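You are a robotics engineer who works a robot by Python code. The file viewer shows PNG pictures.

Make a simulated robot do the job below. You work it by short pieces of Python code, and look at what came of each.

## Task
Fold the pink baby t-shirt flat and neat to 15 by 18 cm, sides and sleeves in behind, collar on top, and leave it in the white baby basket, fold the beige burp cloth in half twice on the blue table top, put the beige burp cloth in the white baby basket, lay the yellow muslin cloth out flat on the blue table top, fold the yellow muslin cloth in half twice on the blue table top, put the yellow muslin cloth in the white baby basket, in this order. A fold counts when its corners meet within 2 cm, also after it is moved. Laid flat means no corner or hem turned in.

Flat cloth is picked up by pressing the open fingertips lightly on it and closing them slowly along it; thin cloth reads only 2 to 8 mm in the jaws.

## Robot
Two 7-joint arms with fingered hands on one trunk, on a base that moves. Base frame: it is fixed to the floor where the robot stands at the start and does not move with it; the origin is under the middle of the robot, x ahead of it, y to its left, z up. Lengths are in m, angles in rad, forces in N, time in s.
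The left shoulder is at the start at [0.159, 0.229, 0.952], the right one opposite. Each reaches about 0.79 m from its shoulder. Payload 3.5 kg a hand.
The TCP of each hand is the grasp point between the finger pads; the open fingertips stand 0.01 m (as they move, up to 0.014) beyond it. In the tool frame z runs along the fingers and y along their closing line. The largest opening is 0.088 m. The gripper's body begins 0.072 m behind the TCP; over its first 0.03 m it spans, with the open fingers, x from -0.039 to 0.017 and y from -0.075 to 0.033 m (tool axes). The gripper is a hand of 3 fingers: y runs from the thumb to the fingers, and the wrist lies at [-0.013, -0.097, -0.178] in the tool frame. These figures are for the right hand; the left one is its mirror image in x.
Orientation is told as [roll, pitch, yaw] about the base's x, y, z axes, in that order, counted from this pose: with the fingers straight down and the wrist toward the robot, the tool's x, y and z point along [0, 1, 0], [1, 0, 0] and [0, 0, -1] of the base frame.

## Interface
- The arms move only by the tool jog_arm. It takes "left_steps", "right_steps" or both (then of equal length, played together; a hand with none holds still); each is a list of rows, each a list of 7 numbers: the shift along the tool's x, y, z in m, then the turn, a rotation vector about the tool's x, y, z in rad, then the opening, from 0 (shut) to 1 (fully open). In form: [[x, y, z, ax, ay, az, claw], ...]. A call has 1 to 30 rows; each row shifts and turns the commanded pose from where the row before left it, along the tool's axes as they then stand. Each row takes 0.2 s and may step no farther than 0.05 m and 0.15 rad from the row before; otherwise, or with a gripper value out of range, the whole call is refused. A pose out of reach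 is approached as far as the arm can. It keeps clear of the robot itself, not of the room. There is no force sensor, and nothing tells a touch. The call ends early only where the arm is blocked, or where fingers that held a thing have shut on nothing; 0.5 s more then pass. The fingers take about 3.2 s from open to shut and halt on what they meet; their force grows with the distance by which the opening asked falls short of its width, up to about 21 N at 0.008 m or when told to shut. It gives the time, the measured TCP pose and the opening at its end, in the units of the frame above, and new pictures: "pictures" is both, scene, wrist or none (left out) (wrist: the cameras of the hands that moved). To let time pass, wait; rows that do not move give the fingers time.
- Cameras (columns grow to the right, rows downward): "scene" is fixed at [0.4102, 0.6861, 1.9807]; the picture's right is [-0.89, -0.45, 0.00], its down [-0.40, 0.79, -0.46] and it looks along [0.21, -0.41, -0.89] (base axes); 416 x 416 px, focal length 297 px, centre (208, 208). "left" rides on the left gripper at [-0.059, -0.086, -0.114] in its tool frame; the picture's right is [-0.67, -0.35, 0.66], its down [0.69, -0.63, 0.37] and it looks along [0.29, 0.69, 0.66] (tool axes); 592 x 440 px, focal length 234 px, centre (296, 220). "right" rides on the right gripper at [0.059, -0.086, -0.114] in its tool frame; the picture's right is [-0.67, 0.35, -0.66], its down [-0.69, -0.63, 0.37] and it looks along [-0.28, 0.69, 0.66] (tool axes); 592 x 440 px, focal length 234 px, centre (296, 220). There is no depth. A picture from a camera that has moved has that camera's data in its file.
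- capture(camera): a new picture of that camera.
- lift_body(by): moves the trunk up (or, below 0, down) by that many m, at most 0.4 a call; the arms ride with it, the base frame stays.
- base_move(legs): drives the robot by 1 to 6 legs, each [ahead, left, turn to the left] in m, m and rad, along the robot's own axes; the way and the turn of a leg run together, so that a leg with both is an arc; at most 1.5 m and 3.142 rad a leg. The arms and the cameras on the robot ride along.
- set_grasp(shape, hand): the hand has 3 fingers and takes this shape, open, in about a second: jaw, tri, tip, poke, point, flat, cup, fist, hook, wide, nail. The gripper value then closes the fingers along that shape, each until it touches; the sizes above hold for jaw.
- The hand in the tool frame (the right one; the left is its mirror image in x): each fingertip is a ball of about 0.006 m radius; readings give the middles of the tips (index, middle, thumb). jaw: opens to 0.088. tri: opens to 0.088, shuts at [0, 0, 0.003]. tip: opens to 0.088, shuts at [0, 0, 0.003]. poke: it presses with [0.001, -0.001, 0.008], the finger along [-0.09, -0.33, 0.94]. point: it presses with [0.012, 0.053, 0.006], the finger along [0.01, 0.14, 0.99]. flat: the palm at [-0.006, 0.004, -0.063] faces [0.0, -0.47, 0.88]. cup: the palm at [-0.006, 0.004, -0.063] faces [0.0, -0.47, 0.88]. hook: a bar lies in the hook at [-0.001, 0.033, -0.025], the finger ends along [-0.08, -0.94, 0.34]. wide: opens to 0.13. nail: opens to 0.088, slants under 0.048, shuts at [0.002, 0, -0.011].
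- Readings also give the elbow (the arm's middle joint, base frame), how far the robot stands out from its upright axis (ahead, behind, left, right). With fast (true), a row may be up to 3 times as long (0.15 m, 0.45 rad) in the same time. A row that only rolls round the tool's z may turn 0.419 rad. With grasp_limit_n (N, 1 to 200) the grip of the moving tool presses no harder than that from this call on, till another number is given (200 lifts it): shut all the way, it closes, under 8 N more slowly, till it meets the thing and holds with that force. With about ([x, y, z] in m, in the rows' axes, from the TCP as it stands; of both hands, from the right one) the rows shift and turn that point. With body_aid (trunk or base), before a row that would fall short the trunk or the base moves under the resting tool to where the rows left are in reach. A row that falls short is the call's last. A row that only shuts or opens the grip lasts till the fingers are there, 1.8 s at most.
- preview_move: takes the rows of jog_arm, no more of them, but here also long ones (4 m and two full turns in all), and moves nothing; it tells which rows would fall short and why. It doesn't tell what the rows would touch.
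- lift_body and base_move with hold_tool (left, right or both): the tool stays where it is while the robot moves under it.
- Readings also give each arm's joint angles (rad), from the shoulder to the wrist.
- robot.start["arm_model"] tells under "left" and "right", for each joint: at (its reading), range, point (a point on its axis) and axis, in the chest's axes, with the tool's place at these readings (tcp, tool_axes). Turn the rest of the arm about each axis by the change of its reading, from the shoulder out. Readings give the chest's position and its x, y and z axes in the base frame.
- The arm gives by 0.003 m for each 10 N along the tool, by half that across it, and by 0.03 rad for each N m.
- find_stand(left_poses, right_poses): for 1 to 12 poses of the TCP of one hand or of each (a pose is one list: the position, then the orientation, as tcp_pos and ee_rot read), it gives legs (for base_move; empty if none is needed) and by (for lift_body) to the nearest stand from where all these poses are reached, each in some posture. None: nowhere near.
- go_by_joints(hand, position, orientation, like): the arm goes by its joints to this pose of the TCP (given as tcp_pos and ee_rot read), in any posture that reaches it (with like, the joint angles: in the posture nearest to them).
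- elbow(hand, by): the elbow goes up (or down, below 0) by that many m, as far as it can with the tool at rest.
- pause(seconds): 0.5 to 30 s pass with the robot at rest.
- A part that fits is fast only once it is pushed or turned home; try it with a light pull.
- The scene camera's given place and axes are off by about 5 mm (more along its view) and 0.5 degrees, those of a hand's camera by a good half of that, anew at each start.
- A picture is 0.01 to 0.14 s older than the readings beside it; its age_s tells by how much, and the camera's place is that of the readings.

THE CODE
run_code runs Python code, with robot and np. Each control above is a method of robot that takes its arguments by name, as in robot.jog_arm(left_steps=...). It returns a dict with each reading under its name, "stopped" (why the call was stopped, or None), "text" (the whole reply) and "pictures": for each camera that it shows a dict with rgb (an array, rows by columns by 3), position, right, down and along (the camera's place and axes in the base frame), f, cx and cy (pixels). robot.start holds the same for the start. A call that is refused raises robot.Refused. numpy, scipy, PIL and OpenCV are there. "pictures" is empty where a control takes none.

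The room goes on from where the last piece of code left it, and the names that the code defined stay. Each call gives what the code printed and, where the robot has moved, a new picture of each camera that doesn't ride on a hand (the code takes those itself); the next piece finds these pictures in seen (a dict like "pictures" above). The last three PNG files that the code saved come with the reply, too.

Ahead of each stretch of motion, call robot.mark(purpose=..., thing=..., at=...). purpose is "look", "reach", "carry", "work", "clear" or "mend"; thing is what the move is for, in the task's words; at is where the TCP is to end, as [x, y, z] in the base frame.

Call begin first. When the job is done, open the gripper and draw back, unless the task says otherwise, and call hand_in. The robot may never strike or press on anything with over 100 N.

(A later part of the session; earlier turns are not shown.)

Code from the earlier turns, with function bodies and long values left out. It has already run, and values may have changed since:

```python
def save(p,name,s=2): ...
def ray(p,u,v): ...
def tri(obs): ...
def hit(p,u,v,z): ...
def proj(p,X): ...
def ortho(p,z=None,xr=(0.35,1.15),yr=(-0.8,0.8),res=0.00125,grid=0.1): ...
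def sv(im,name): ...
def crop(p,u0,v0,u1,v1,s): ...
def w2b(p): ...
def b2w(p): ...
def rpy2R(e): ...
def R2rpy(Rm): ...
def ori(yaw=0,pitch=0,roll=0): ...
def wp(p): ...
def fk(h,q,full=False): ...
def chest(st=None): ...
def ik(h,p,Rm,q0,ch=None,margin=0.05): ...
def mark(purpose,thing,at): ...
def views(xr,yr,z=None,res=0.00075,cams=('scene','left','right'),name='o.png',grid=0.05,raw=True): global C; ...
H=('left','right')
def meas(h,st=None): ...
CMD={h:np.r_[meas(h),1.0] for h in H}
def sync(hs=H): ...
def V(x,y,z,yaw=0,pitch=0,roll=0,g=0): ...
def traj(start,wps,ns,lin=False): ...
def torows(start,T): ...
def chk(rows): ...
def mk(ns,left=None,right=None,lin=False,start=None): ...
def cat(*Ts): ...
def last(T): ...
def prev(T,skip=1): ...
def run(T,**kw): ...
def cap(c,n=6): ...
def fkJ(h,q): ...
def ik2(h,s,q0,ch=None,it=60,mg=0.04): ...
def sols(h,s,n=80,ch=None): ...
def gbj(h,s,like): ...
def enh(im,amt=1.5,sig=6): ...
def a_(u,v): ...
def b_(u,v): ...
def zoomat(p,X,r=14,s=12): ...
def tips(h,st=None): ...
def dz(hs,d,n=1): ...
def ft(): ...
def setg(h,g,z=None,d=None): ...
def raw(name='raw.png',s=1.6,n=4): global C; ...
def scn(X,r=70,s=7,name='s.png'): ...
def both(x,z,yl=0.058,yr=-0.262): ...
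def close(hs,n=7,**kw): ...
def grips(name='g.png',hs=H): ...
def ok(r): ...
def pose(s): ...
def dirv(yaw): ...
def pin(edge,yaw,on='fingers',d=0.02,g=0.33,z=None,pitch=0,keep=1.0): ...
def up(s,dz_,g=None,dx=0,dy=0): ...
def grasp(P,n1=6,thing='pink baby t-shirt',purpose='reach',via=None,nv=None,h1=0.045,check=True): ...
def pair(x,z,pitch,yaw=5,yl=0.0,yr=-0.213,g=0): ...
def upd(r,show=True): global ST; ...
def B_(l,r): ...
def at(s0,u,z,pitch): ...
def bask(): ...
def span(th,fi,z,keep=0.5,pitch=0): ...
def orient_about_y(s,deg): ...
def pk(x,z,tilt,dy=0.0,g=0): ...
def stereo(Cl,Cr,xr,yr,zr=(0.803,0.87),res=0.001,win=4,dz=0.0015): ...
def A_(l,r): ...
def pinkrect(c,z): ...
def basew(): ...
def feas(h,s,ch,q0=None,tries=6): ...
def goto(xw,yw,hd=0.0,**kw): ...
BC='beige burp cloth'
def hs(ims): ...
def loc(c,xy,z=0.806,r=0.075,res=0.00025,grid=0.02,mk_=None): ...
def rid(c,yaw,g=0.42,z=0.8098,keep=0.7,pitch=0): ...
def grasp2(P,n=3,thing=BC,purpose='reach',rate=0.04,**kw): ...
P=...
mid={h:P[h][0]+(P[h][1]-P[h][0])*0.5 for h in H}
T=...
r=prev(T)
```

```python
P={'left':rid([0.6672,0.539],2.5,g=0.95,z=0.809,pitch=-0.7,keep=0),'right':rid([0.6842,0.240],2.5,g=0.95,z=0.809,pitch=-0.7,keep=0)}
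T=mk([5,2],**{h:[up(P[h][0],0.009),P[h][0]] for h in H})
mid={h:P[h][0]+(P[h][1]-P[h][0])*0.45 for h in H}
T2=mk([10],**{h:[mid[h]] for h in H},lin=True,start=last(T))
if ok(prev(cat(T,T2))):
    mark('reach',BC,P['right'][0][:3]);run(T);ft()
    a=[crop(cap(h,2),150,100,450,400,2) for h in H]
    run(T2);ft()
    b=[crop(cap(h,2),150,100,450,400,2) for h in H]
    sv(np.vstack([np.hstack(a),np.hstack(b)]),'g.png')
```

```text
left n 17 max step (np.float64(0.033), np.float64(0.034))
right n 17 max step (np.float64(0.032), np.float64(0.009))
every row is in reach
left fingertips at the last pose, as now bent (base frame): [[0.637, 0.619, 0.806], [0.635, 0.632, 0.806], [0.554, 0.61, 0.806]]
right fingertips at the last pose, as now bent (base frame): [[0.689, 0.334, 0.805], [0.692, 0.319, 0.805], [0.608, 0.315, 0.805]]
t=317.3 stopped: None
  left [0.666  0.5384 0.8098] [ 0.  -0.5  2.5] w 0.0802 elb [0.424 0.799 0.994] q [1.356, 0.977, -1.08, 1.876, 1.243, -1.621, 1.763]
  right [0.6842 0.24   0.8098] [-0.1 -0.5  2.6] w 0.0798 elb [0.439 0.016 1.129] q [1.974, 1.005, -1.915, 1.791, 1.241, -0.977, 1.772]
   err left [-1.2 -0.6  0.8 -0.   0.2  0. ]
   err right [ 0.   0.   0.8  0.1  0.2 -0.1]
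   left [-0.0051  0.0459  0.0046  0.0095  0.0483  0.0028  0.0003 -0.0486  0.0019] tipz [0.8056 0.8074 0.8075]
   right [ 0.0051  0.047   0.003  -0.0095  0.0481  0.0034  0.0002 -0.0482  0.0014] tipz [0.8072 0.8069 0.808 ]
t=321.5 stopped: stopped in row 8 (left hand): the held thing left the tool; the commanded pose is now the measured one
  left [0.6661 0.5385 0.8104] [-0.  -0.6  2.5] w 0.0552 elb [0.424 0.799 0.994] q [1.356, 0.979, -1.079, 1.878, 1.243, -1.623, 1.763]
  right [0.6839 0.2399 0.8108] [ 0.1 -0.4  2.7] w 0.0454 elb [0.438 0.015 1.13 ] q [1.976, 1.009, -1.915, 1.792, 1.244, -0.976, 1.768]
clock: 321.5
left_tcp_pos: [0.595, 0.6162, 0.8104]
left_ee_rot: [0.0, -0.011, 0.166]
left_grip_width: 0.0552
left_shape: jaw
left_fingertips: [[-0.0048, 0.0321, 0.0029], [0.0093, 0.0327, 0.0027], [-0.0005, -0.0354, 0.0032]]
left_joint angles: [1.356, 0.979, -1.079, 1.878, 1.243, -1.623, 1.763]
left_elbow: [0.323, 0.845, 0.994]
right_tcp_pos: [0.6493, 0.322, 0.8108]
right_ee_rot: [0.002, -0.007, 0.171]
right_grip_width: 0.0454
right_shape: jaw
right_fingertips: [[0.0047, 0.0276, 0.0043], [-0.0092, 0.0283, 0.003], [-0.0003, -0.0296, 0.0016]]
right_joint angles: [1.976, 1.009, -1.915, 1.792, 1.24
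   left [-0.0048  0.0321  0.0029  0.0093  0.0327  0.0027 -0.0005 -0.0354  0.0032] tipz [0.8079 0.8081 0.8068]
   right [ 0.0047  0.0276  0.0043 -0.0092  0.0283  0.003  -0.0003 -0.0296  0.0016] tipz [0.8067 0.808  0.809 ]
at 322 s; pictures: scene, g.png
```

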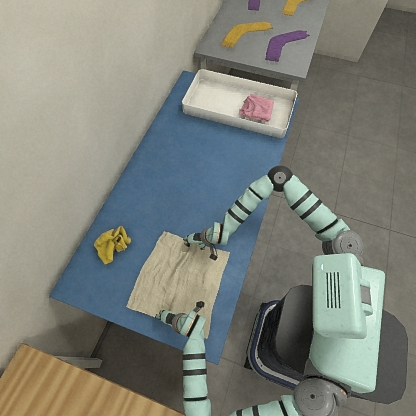

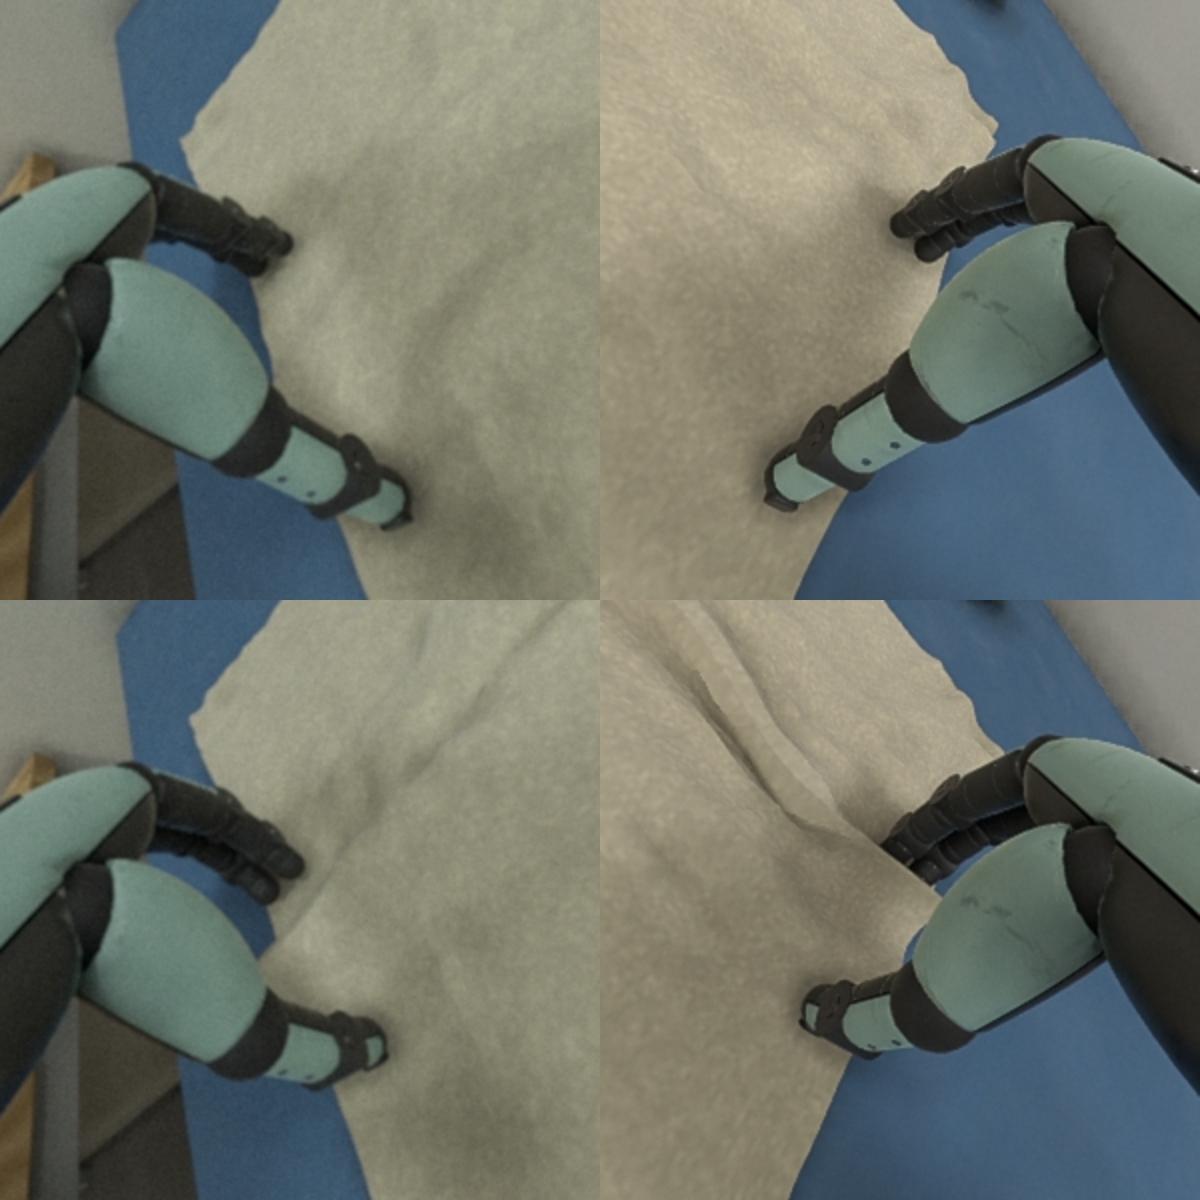

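```python
CMD['left'][6]=0.6;CMD['right'][6]=0.52
T=mk([1,12,1],left=[up(P['left'][1],0,0.57),P['left'][1],P['left'][1]],right=[up(P['right'][1],0,0.5),P['right'][1],P['right'][1]],lin=True)
r=run(T);ft()
C={c:cap(c,2) for c in ('scene','left','right')}
sv(np.hstack([crop(C[h],150,100,450,400,3) for h in H]),'g.png')
sv(hs([ortho(C[c],z=0.806,xr=(0.46,0.9),yr=(0.18,0.62),res=0.0007,grid=0.05) for c in ('scene','left','right')]),'o.png')
```

```text
t=327.4 stopped: None
  left [0.6669 0.5378 0.8118] [-0.1 -0.7  2.5] w 0.0061 elb [0.425 0.798 0.994] q [1.358, 0.976, -1.077, 1.873, 1.241, -1.618, 1.758]
  right [0.6835 0.2405 0.8103] [ 0.1 -0.5  2.7] w 0.0092 elb [0.439 0.016 1.129] q [1.972, 1.005, -1.913, 1.791, 1.239, -0.976, 1.77]
   err left [-0.3 -1.2  2.8 -0.   0.  -0.1]
   err right [-0.7  0.5  1.3  0.2  0.2  0.1]
   left [-0.0064  0.0074  0.0016  0.0085  0.0043  0.0012 -0.0018 -0.0049 -0.0006] tipz [0.8103 0.8106 0.8123]
   right [ 0.0041  0.0092  0.0021 -0.0087  0.0088  0.0014  0.0027 -0.0013 -0.0002] tipz [0.8083 0.809  0.8105]
at 328 s; pictures: scene, g.png, o.png
```

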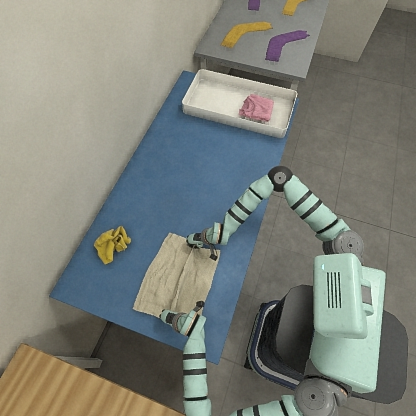

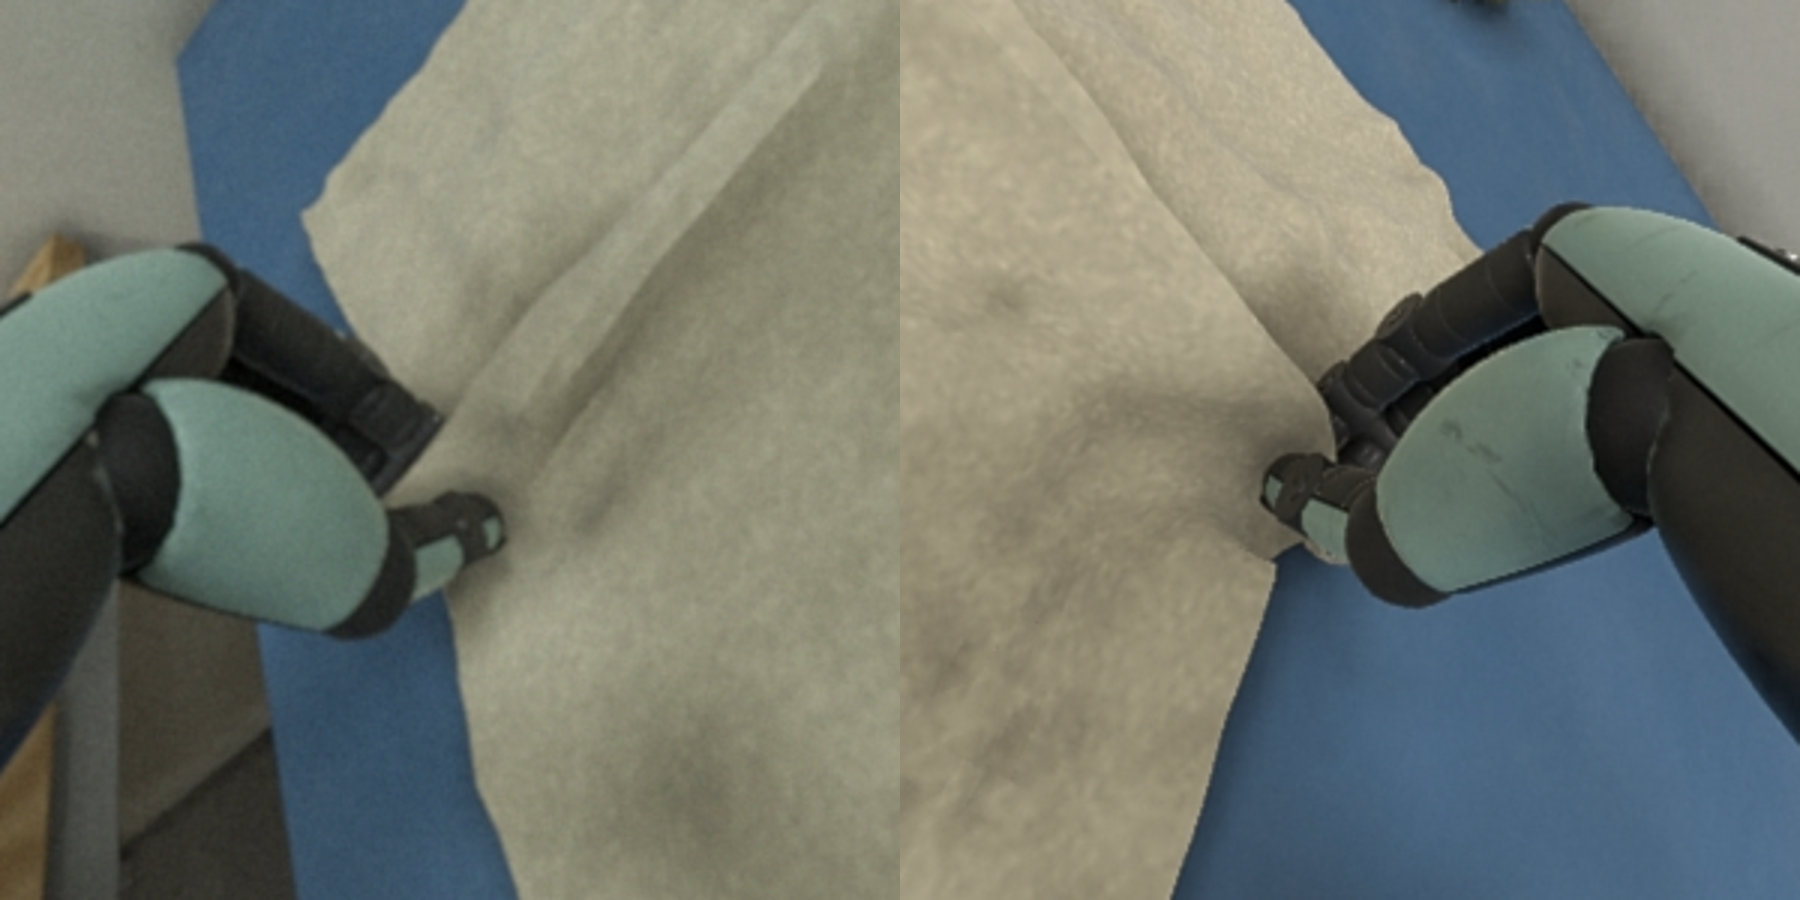

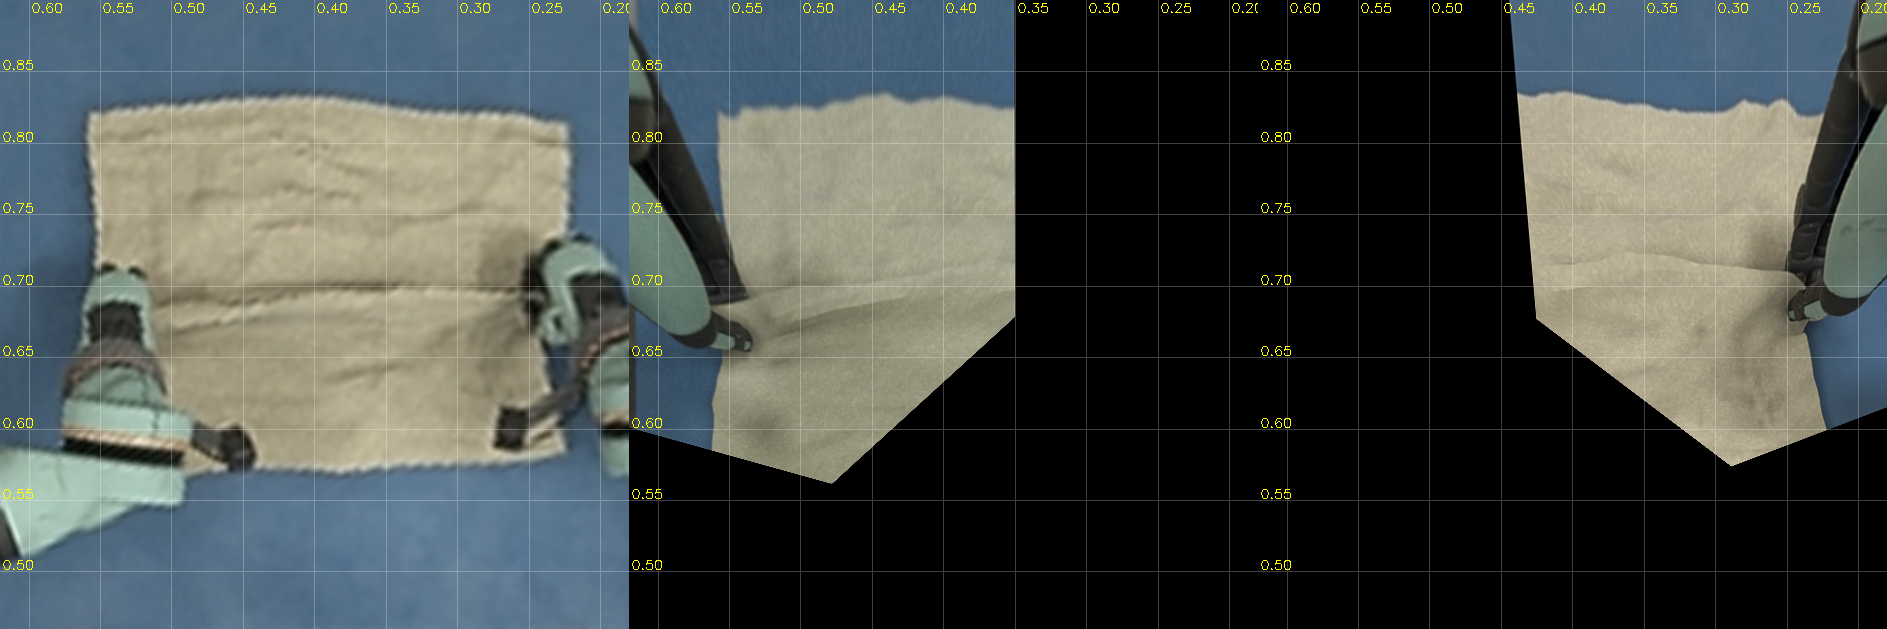

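```python
T=mk([3,6],left=[V(0.669,0.538,0.817,2.5,0,0,0.2),V(0.682,0.537,0.824,2.5,0,0,0.75)],lin=True)
if ok(prev(T)):
    mark('mend',BC,[0.682,0.537,0.824]);r=run(T);ft()
    C={c:cap(c,3) for c in ('scene','left','right')}
    sv(np.hstack([crop(C[h],150,100,450,400,3) for h in H]),'g.png')
    sv(hs([ortho(C[c],z=0.806,xr=(0.46,0.9),yr=(0.18,0.62),res=0.0007,grid=0.05) for c in ('scene','left','right')]),'o.png')
```

```text
left n 9 max step (np.float64(0.003), np.float64(0.004))
every row is in reach
left fingertips at the last pose, as now bent (base frame): [[0.62, 0.616, 0.821], [0.613, 0.626, 0.823], [0.608, 0.616, 0.823]]
t=330.8 stopped: None
  left [0.6833 0.5369 0.8235] [-0.2 -0.2  2.5] w 0.0678 elb [0.431 0.791 1.   ] q [1.393, 0.956, -1.063, 1.803, 1.283, -1.613, 1.703]
  right [0.6839 0.2405 0.8103] [ 0.1 -0.5  2.7] w 0.0088 elb [0.439 0.015 1.129] q [1.972, 1.007, -1.913, 1.792, 1.239, -0.976, 1.772]
   err left [ 1.3 -0.1 -0.5 -0.  -0.2 -0.2]
   left [-0.0045  0.0378  0.0043  0.0081  0.0387  0.004   0.     -0.0401  0.0031] tipz [0.8193 0.8196 0.8203]
   right [ 0.0038  0.0091  0.0026 -0.0087  0.0088  0.0014  0.0032 -0.0013  0.0004] tipz [0.8078 0.809  0.8099]
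at 331 s; pictures: scene, g.png, o.png
```

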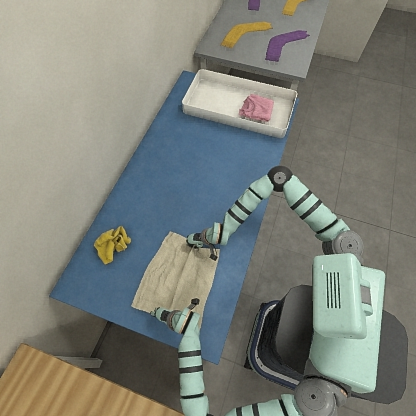

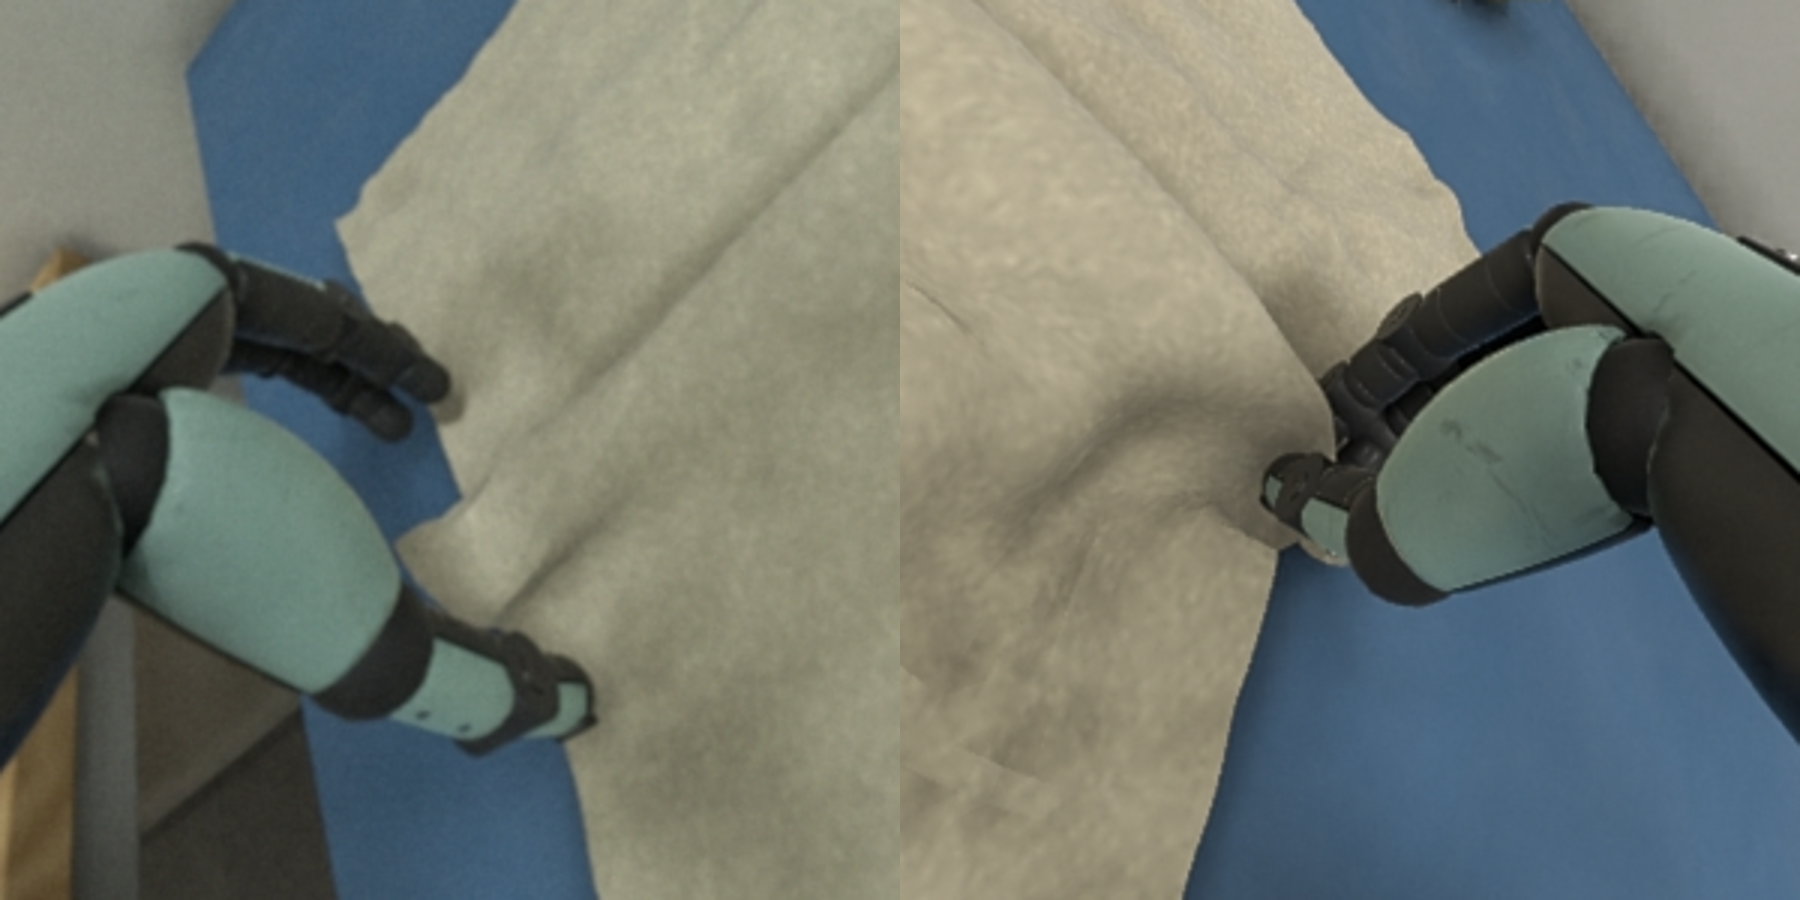

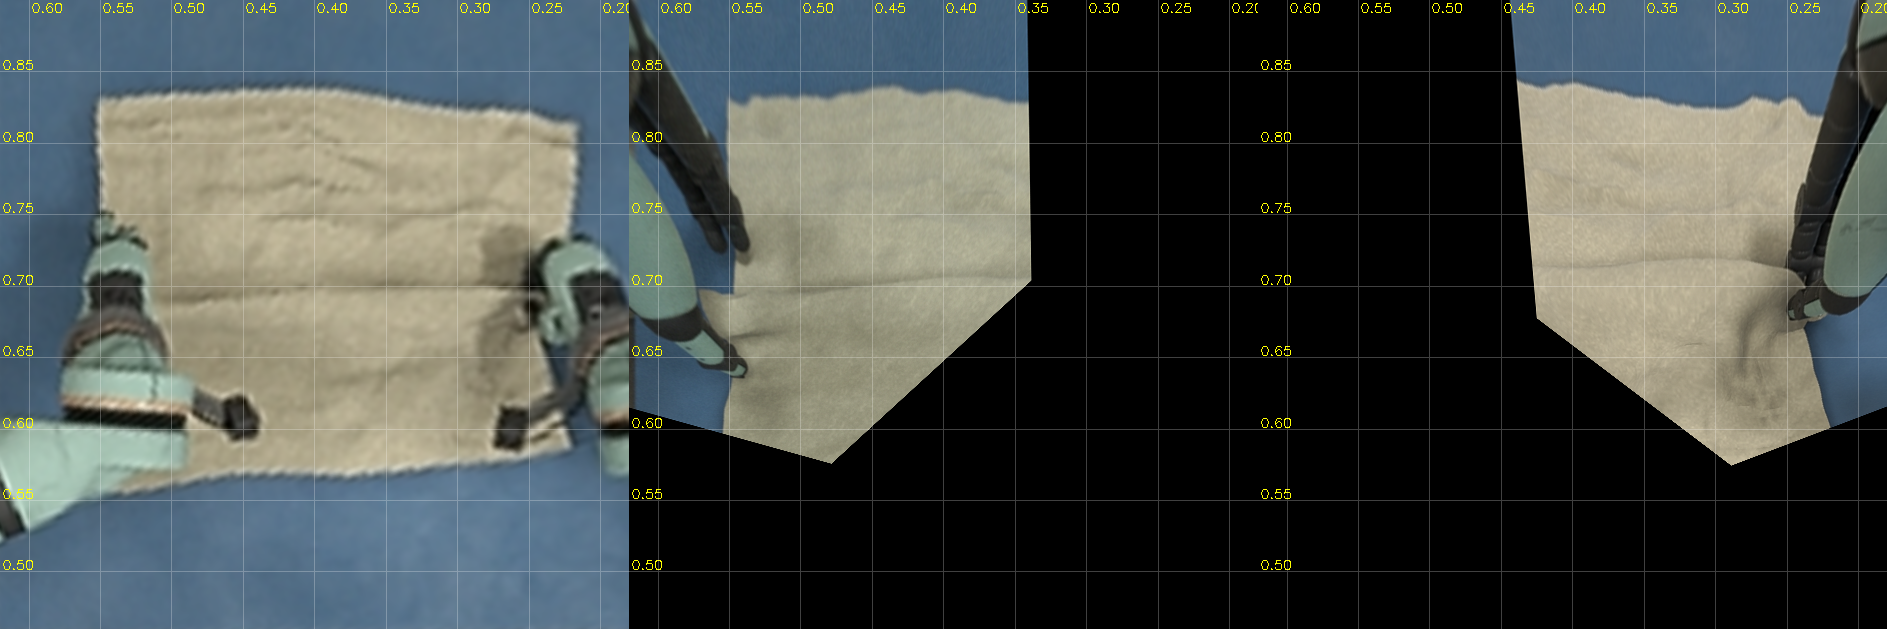

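```python
def runc(T,**kw):
    """run closing rows; go on after a spurious 'left the tool' stop"""
    for k in range(4):
        r=run(T,**kw)
        if not r['stopped'] or 'left the tool' not in r['stopped']: return r
        i=int(r['stopped'].split('row')[1].split()[0])
        for h in T: CMD[h][6]=T[h][min(i-1,len(T[h])-1)][6]
        T={h:T[h][min(i,len(T[h])-1):] for h in T}
    return r
PL=rid([0.6865,0.527],1,g=0.75,z=0.809,pitch=0,keep=0)
T=mk([3,2],left=[up(PL[0],0.008),PL[0]]);mark('mend',BC,PL[0][:3]);run(T)
r=runc(mk([16,1],left=[PL[1],PL[1]],lin=True));ft()
C={c:cap(c,2) for c in ('scene','left','right')}
sv(np.hstack([crop(C[h],150,100,450,400,3) for h in H]),'g.png')
sv(hs([ortho(C[c],z=0.806,xr=(0.46,0.9),yr=(0.18,0.62),res=0.0007,grid=0.05) for c in ('scene','left','right')]),'o.png')
```

```text
t=332.1 stopped: None
  left [0.6873 0.5267 0.8105] [ 0.1 -0.2  1. ] w 0.0676 elb [0.435 0.782 0.991] q [1.382, 0.915, -1.075, 1.763, 1.244, -1.585, 1.674]
  right [0.6837 0.2404 0.8103] [ 0.1 -0.5  2.7] w 0.0088 elb [0.439 0.016 1.129] q [1.972, 1.007, -1.913, 1.791, 1.239, -0.976, 1.772]
   err left [ 0.8 -0.3  1.5  0.  -0.2  0.1]
t=337.9 stopped: None
  left [0.6876 0.5262 0.8117] [ 0.1 -0.1  1. ] w 0.0073 elb [0.435 0.781 0.992] q [1.384, 0.915, -1.073, 1.761, 1.248, -1.585, 1.672]
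  right [0.6837 0.2403 0.8103] [ 0.1 -0.5  2.7] w 0.0088 elb [0.439 0.016 1.129] q [1.972, 1.007, -1.913, 1.791, 1.239, -0.976, 1.77]
   err left [ 1.1 -0.8  2.7  0.  -0.1  0.1]
   left [-0.0024  0.0091  0.0029  0.009   0.008   0.0015  0.0003 -0.0016 -0.0006] tipz [0.8088 0.8102 0.8123]
   right [ 0.0038  0.0091  0.0026 -0.0087  0.0088  0.0014  0.0032 -0.0013  0.0004] tipz [0.8078 0.809  0.8099]
at 339 s; pictures: scene, g.png, o.png
```

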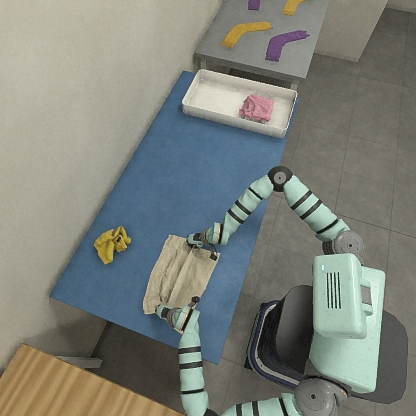

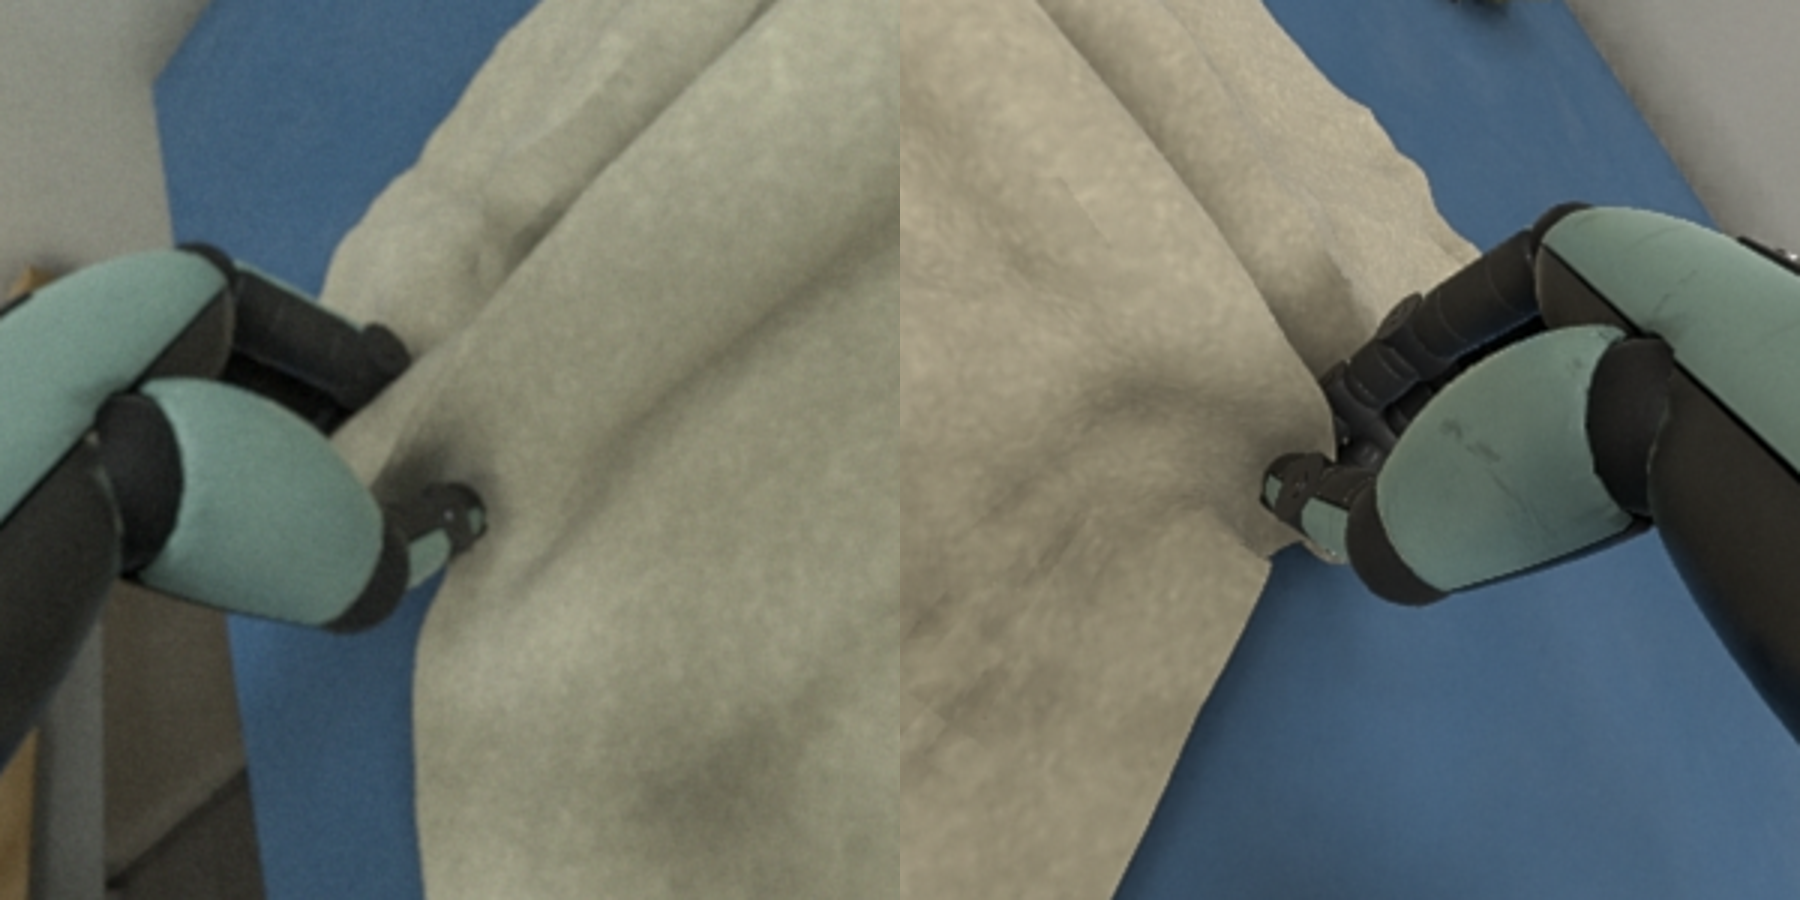

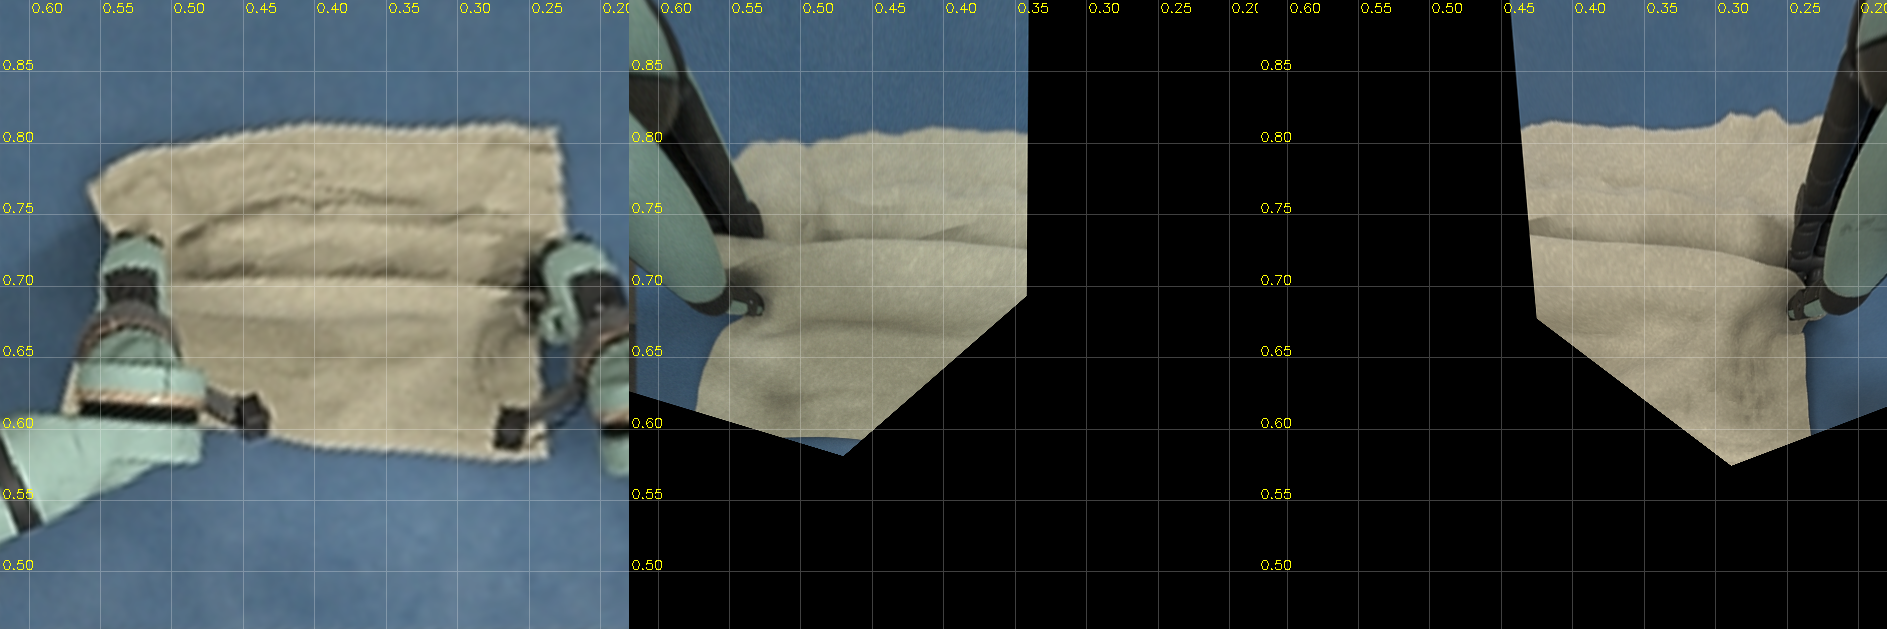

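```python
T=mk([4,7],left=[V(0.68,0.528,0.86,1,0,0,0),V(0.545,0.530,0.965,-6,0,0,0)],right=[V(0.677,0.239,0.865,2,0,0,0),V(0.545,0.239,0.98,6,0,0,0)])
if ok(prev(T)):
    mark('work',BC,[0.545,0.239,0.98]);r=run(T);ft()
    raw(n=2);scn([0.58,0.39,0.88],r=80,s=6)
```

```text
left n 11 max step (np.float64(0.034), np.float64(0.026))
right n 11 max step (np.float64(0.034), np.float64(0.015))
every row is in reach
left fingertips at the last pose, as now bent (base frame): [[0.483, 0.585, 0.962], [0.485, 0.602, 0.962], [0.478, 0.594, 0.966]]
right fingertips at the last pose, as now bent (base frame): [[0.52, 0.31, 0.977], [0.522, 0.297, 0.977], [0.509, 0.307, 0.979]]
t=341.7 stopped: None
  left [0.5463 0.5297 0.9646] [-0.  -0.1 -6. ] w 0.0013 elb [0.397 0.833 1.104] q [1.679, 1.248, -0.972, 2.323, 1.834, -1.888, 1.963]
  right [0.5453 0.2392 0.9791] [-0.1  0.1  5.7] w 0.0011 elb [ 0.34  -0.041  1.226] q [2.454, 1.363, -1.857, 2.316, 1.745, -1.311, 1.789]
   err left [ 1.3 -0.3 -0.4  0.  -0.1 -0. ]
   err right [ 0.3  0.2 -0.9 -0.3  0.1 -0.1]
   left [-0.0051  0.0059  0.0029  0.0105  0.0082  0.0028  0.0035  0.0012  0.0004] tipz [0.9617 0.9618 0.9642]
   right [ 0.0079  0.0097  0.0046 -0.0073  0.0001 -0.0002  0.006   0.0004  0.001 ] tipz [0.9745 0.9793 0.9781]
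at 343 s; pictures: scene, raw.png, s.png
```

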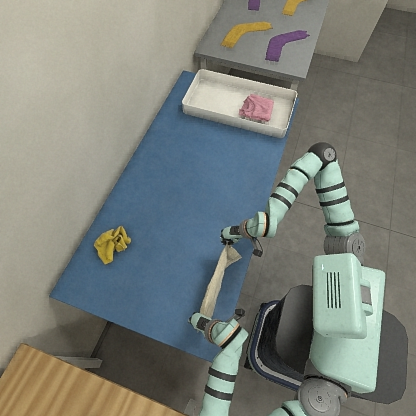

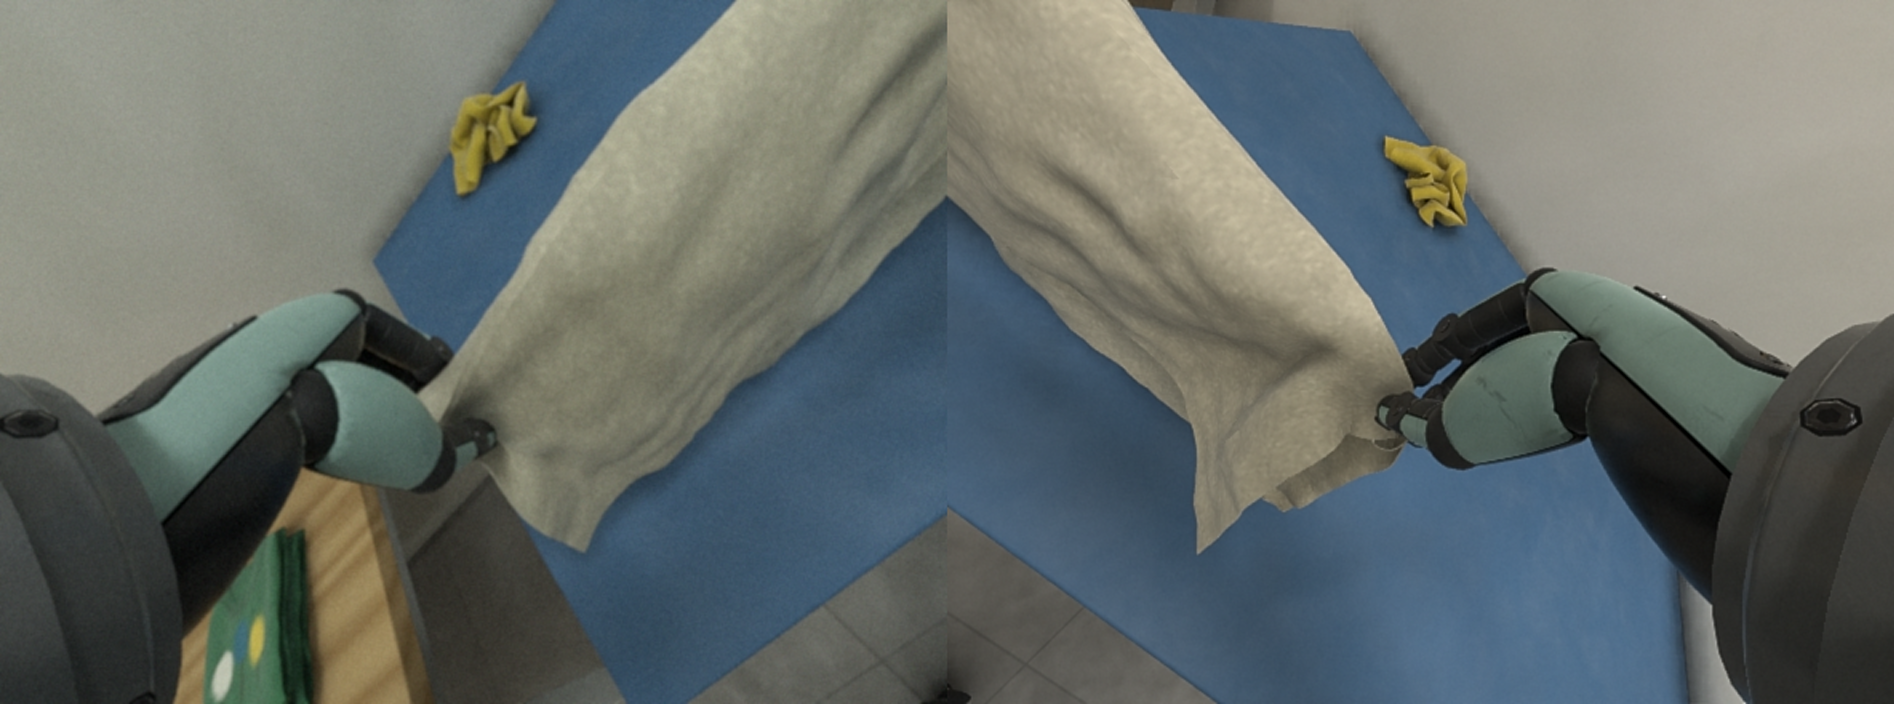

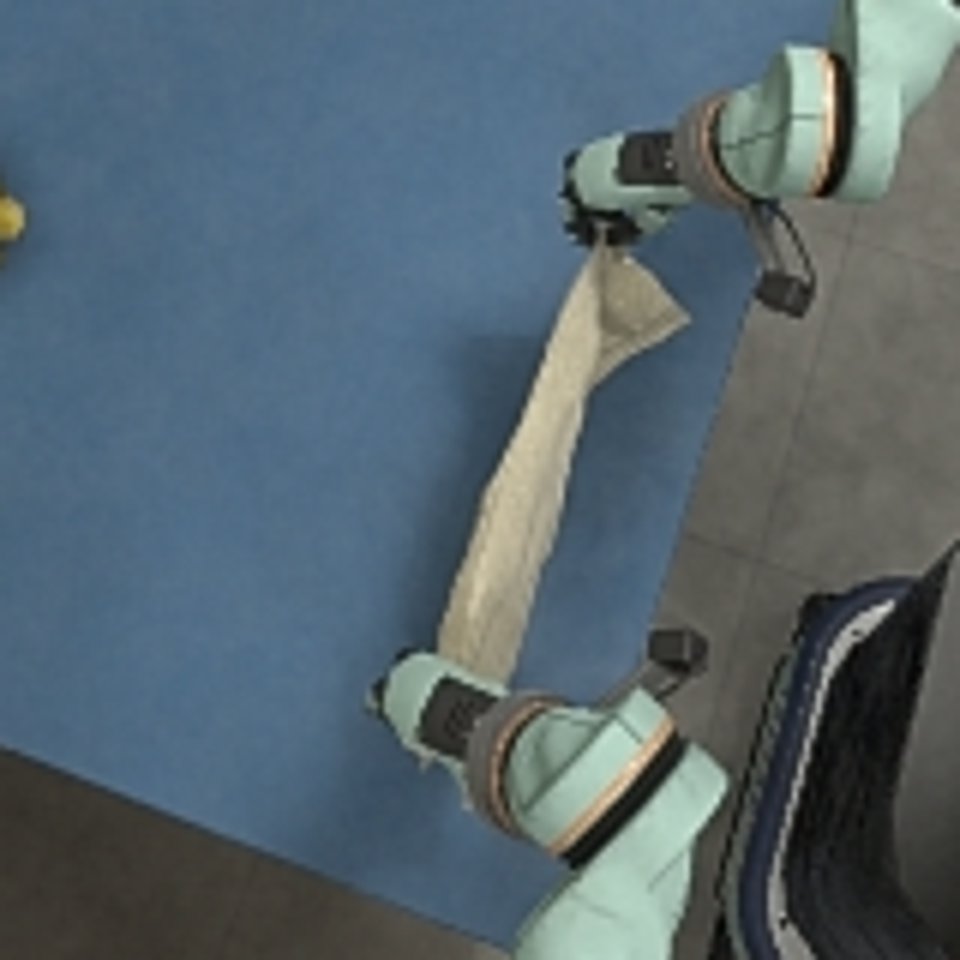

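```python
T=mk([3,3,3,3],left=[V(0.553,0.528,0.922,-4,0,0,0),V(0.595,0.528,0.878,-2,0,0,0),V(0.640,0.528,0.840,0,4,0,0),V(0.668,0.528,0.824,0,8,0,0)],
 right=[V(0.555,0.243,0.94,4,0,0,0),V(0.603,0.243,0.89,2,0,0,0),V(0.655,0.243,0.845,0,4,0,0),V(0.686,0.243,0.824,0,8,0,0)])
if ok(prev(T)):
    mark('work',BC,[0.686,0.243,0.824]);r=runc(T);ft()
    raw(n=2)
    sv(hs([ortho(C[c],z=0.81,xr=(0.46,0.8),yr=(0.18,0.62),res=0.0007,grid=0.05) for c in ('scene','left','right')]),'o.png')
```

```text
left n 12 max step (np.float64(0.022), np.float64(0.032))
right n 12 max step (np.float64(0.025), np.float64(0.032))
every row is in reach
left fingertips at the last pose, as now bent (base frame): [[0.605, 0.602, 0.82], [0.605, 0.617, 0.82], [0.6, 0.609, 0.824]]
right fingertips at the last pose, as now bent (base frame): [[0.66, 0.334, 0.818], [0.652, 0.317, 0.824], [0.651, 0.331, 0.823]]
t=345.6 stopped: None
  left [0.6689 0.5275 0.8243] [ 0.1  7.9 -0.1] w 0.0011 elb [0.438 0.782 1.01 ] q [1.445, 0.939, -1.079, 1.752, 1.478, -1.656, 1.635]
  right [0.6868 0.2431 0.8234] [0.  7.8 0.1] w 0.0008 elb [0.444 0.031 1.138] q [2.016, 0.965, -1.897, 1.669, 1.578, -1.03, 1.573]
   err left [ 0.9 -0.5  0.3 -0.1 -0.1  0.1]
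   err right [ 0.8  0.1 -0.6  0.1 -0.2  0. ]
   left [-0.0046  0.0066  0.0026  0.0105  0.0082  0.0028  0.0035  0.0012  0.0004] tipz [0.8208 0.8204 0.8237]
   right [ 0.0087  0.0094  0.0044 -0.0073  0.0001 -0.0002  0.0057  0.0001  0.0005] tipz [0.8178 0.8236 0.8229]
at 346 s; pictures: scene, raw.png, o.png
```

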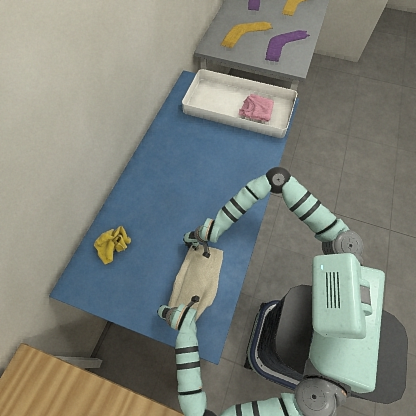

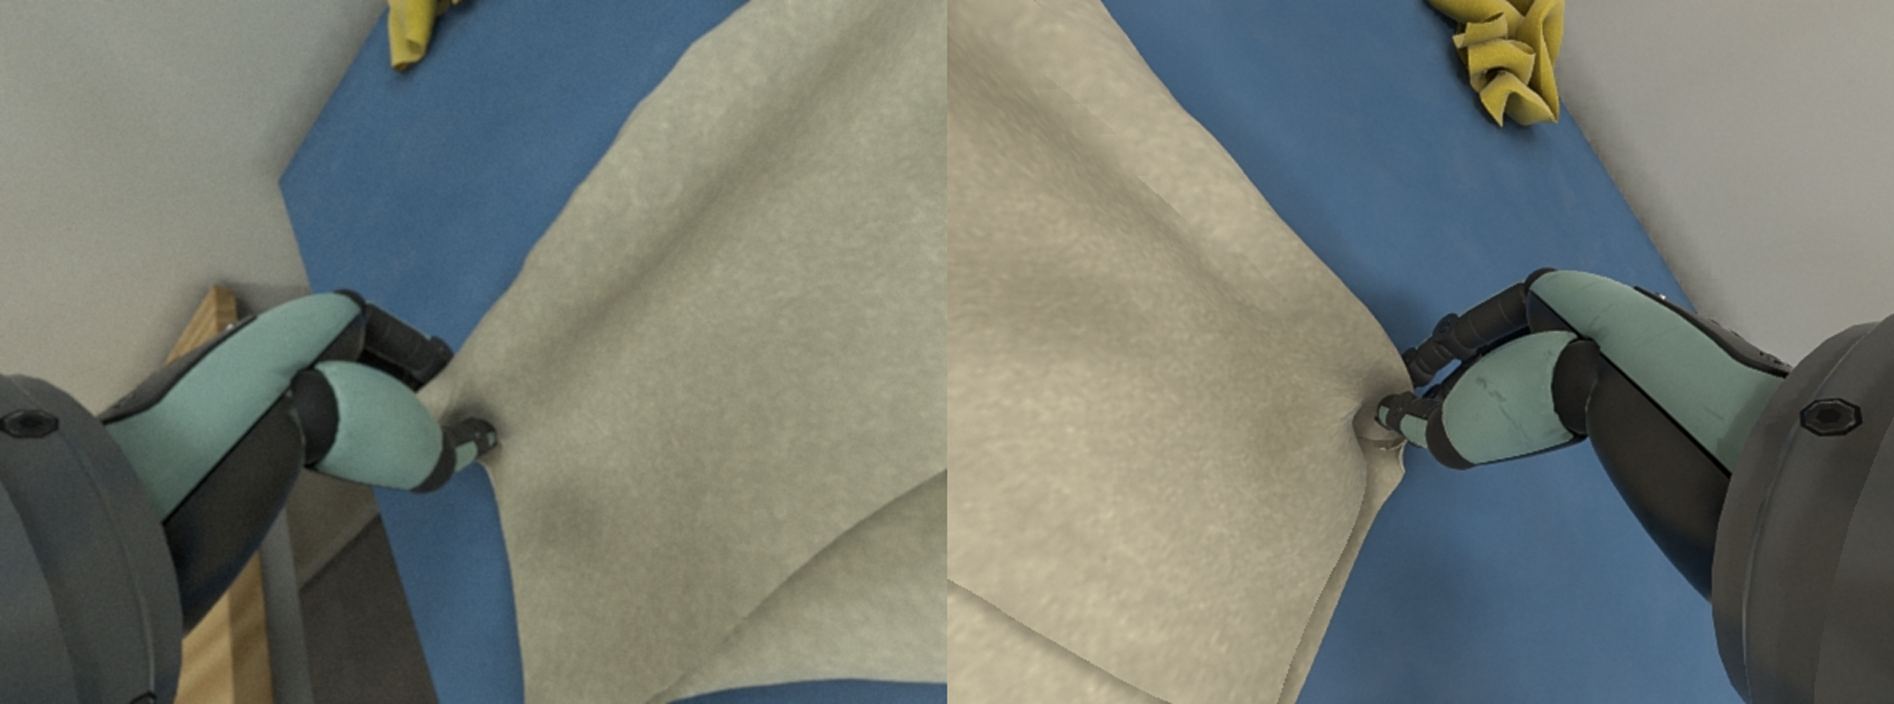

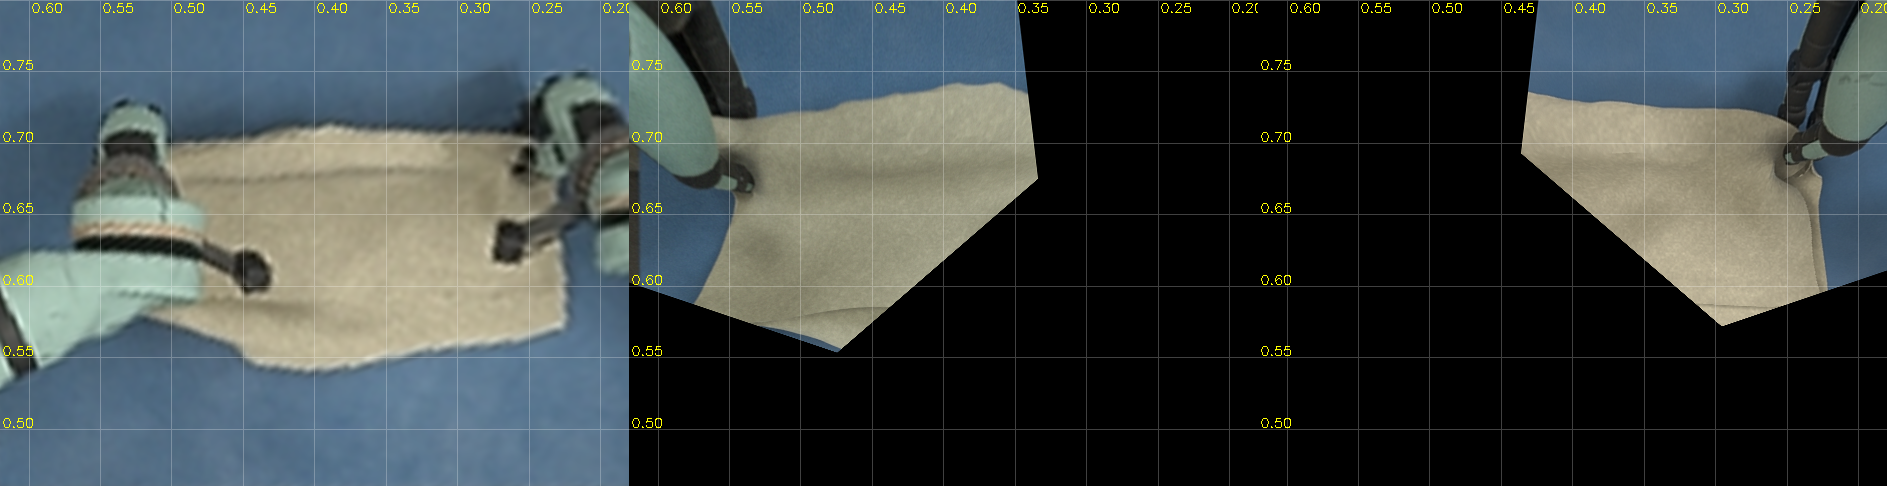

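```python
C={c:cap(c,4) for c in ('scene','left','right')}
scn([0.63,0.39,0.81],r=65,s=8)
sv(np.hstack([enh(crop(C['left'],260,240,592,440,3)),enh(crop(C['right'],0,240,332,440,3))]),'g.png')
```

```text
at 346 s; pictures: s.png, g.png
```

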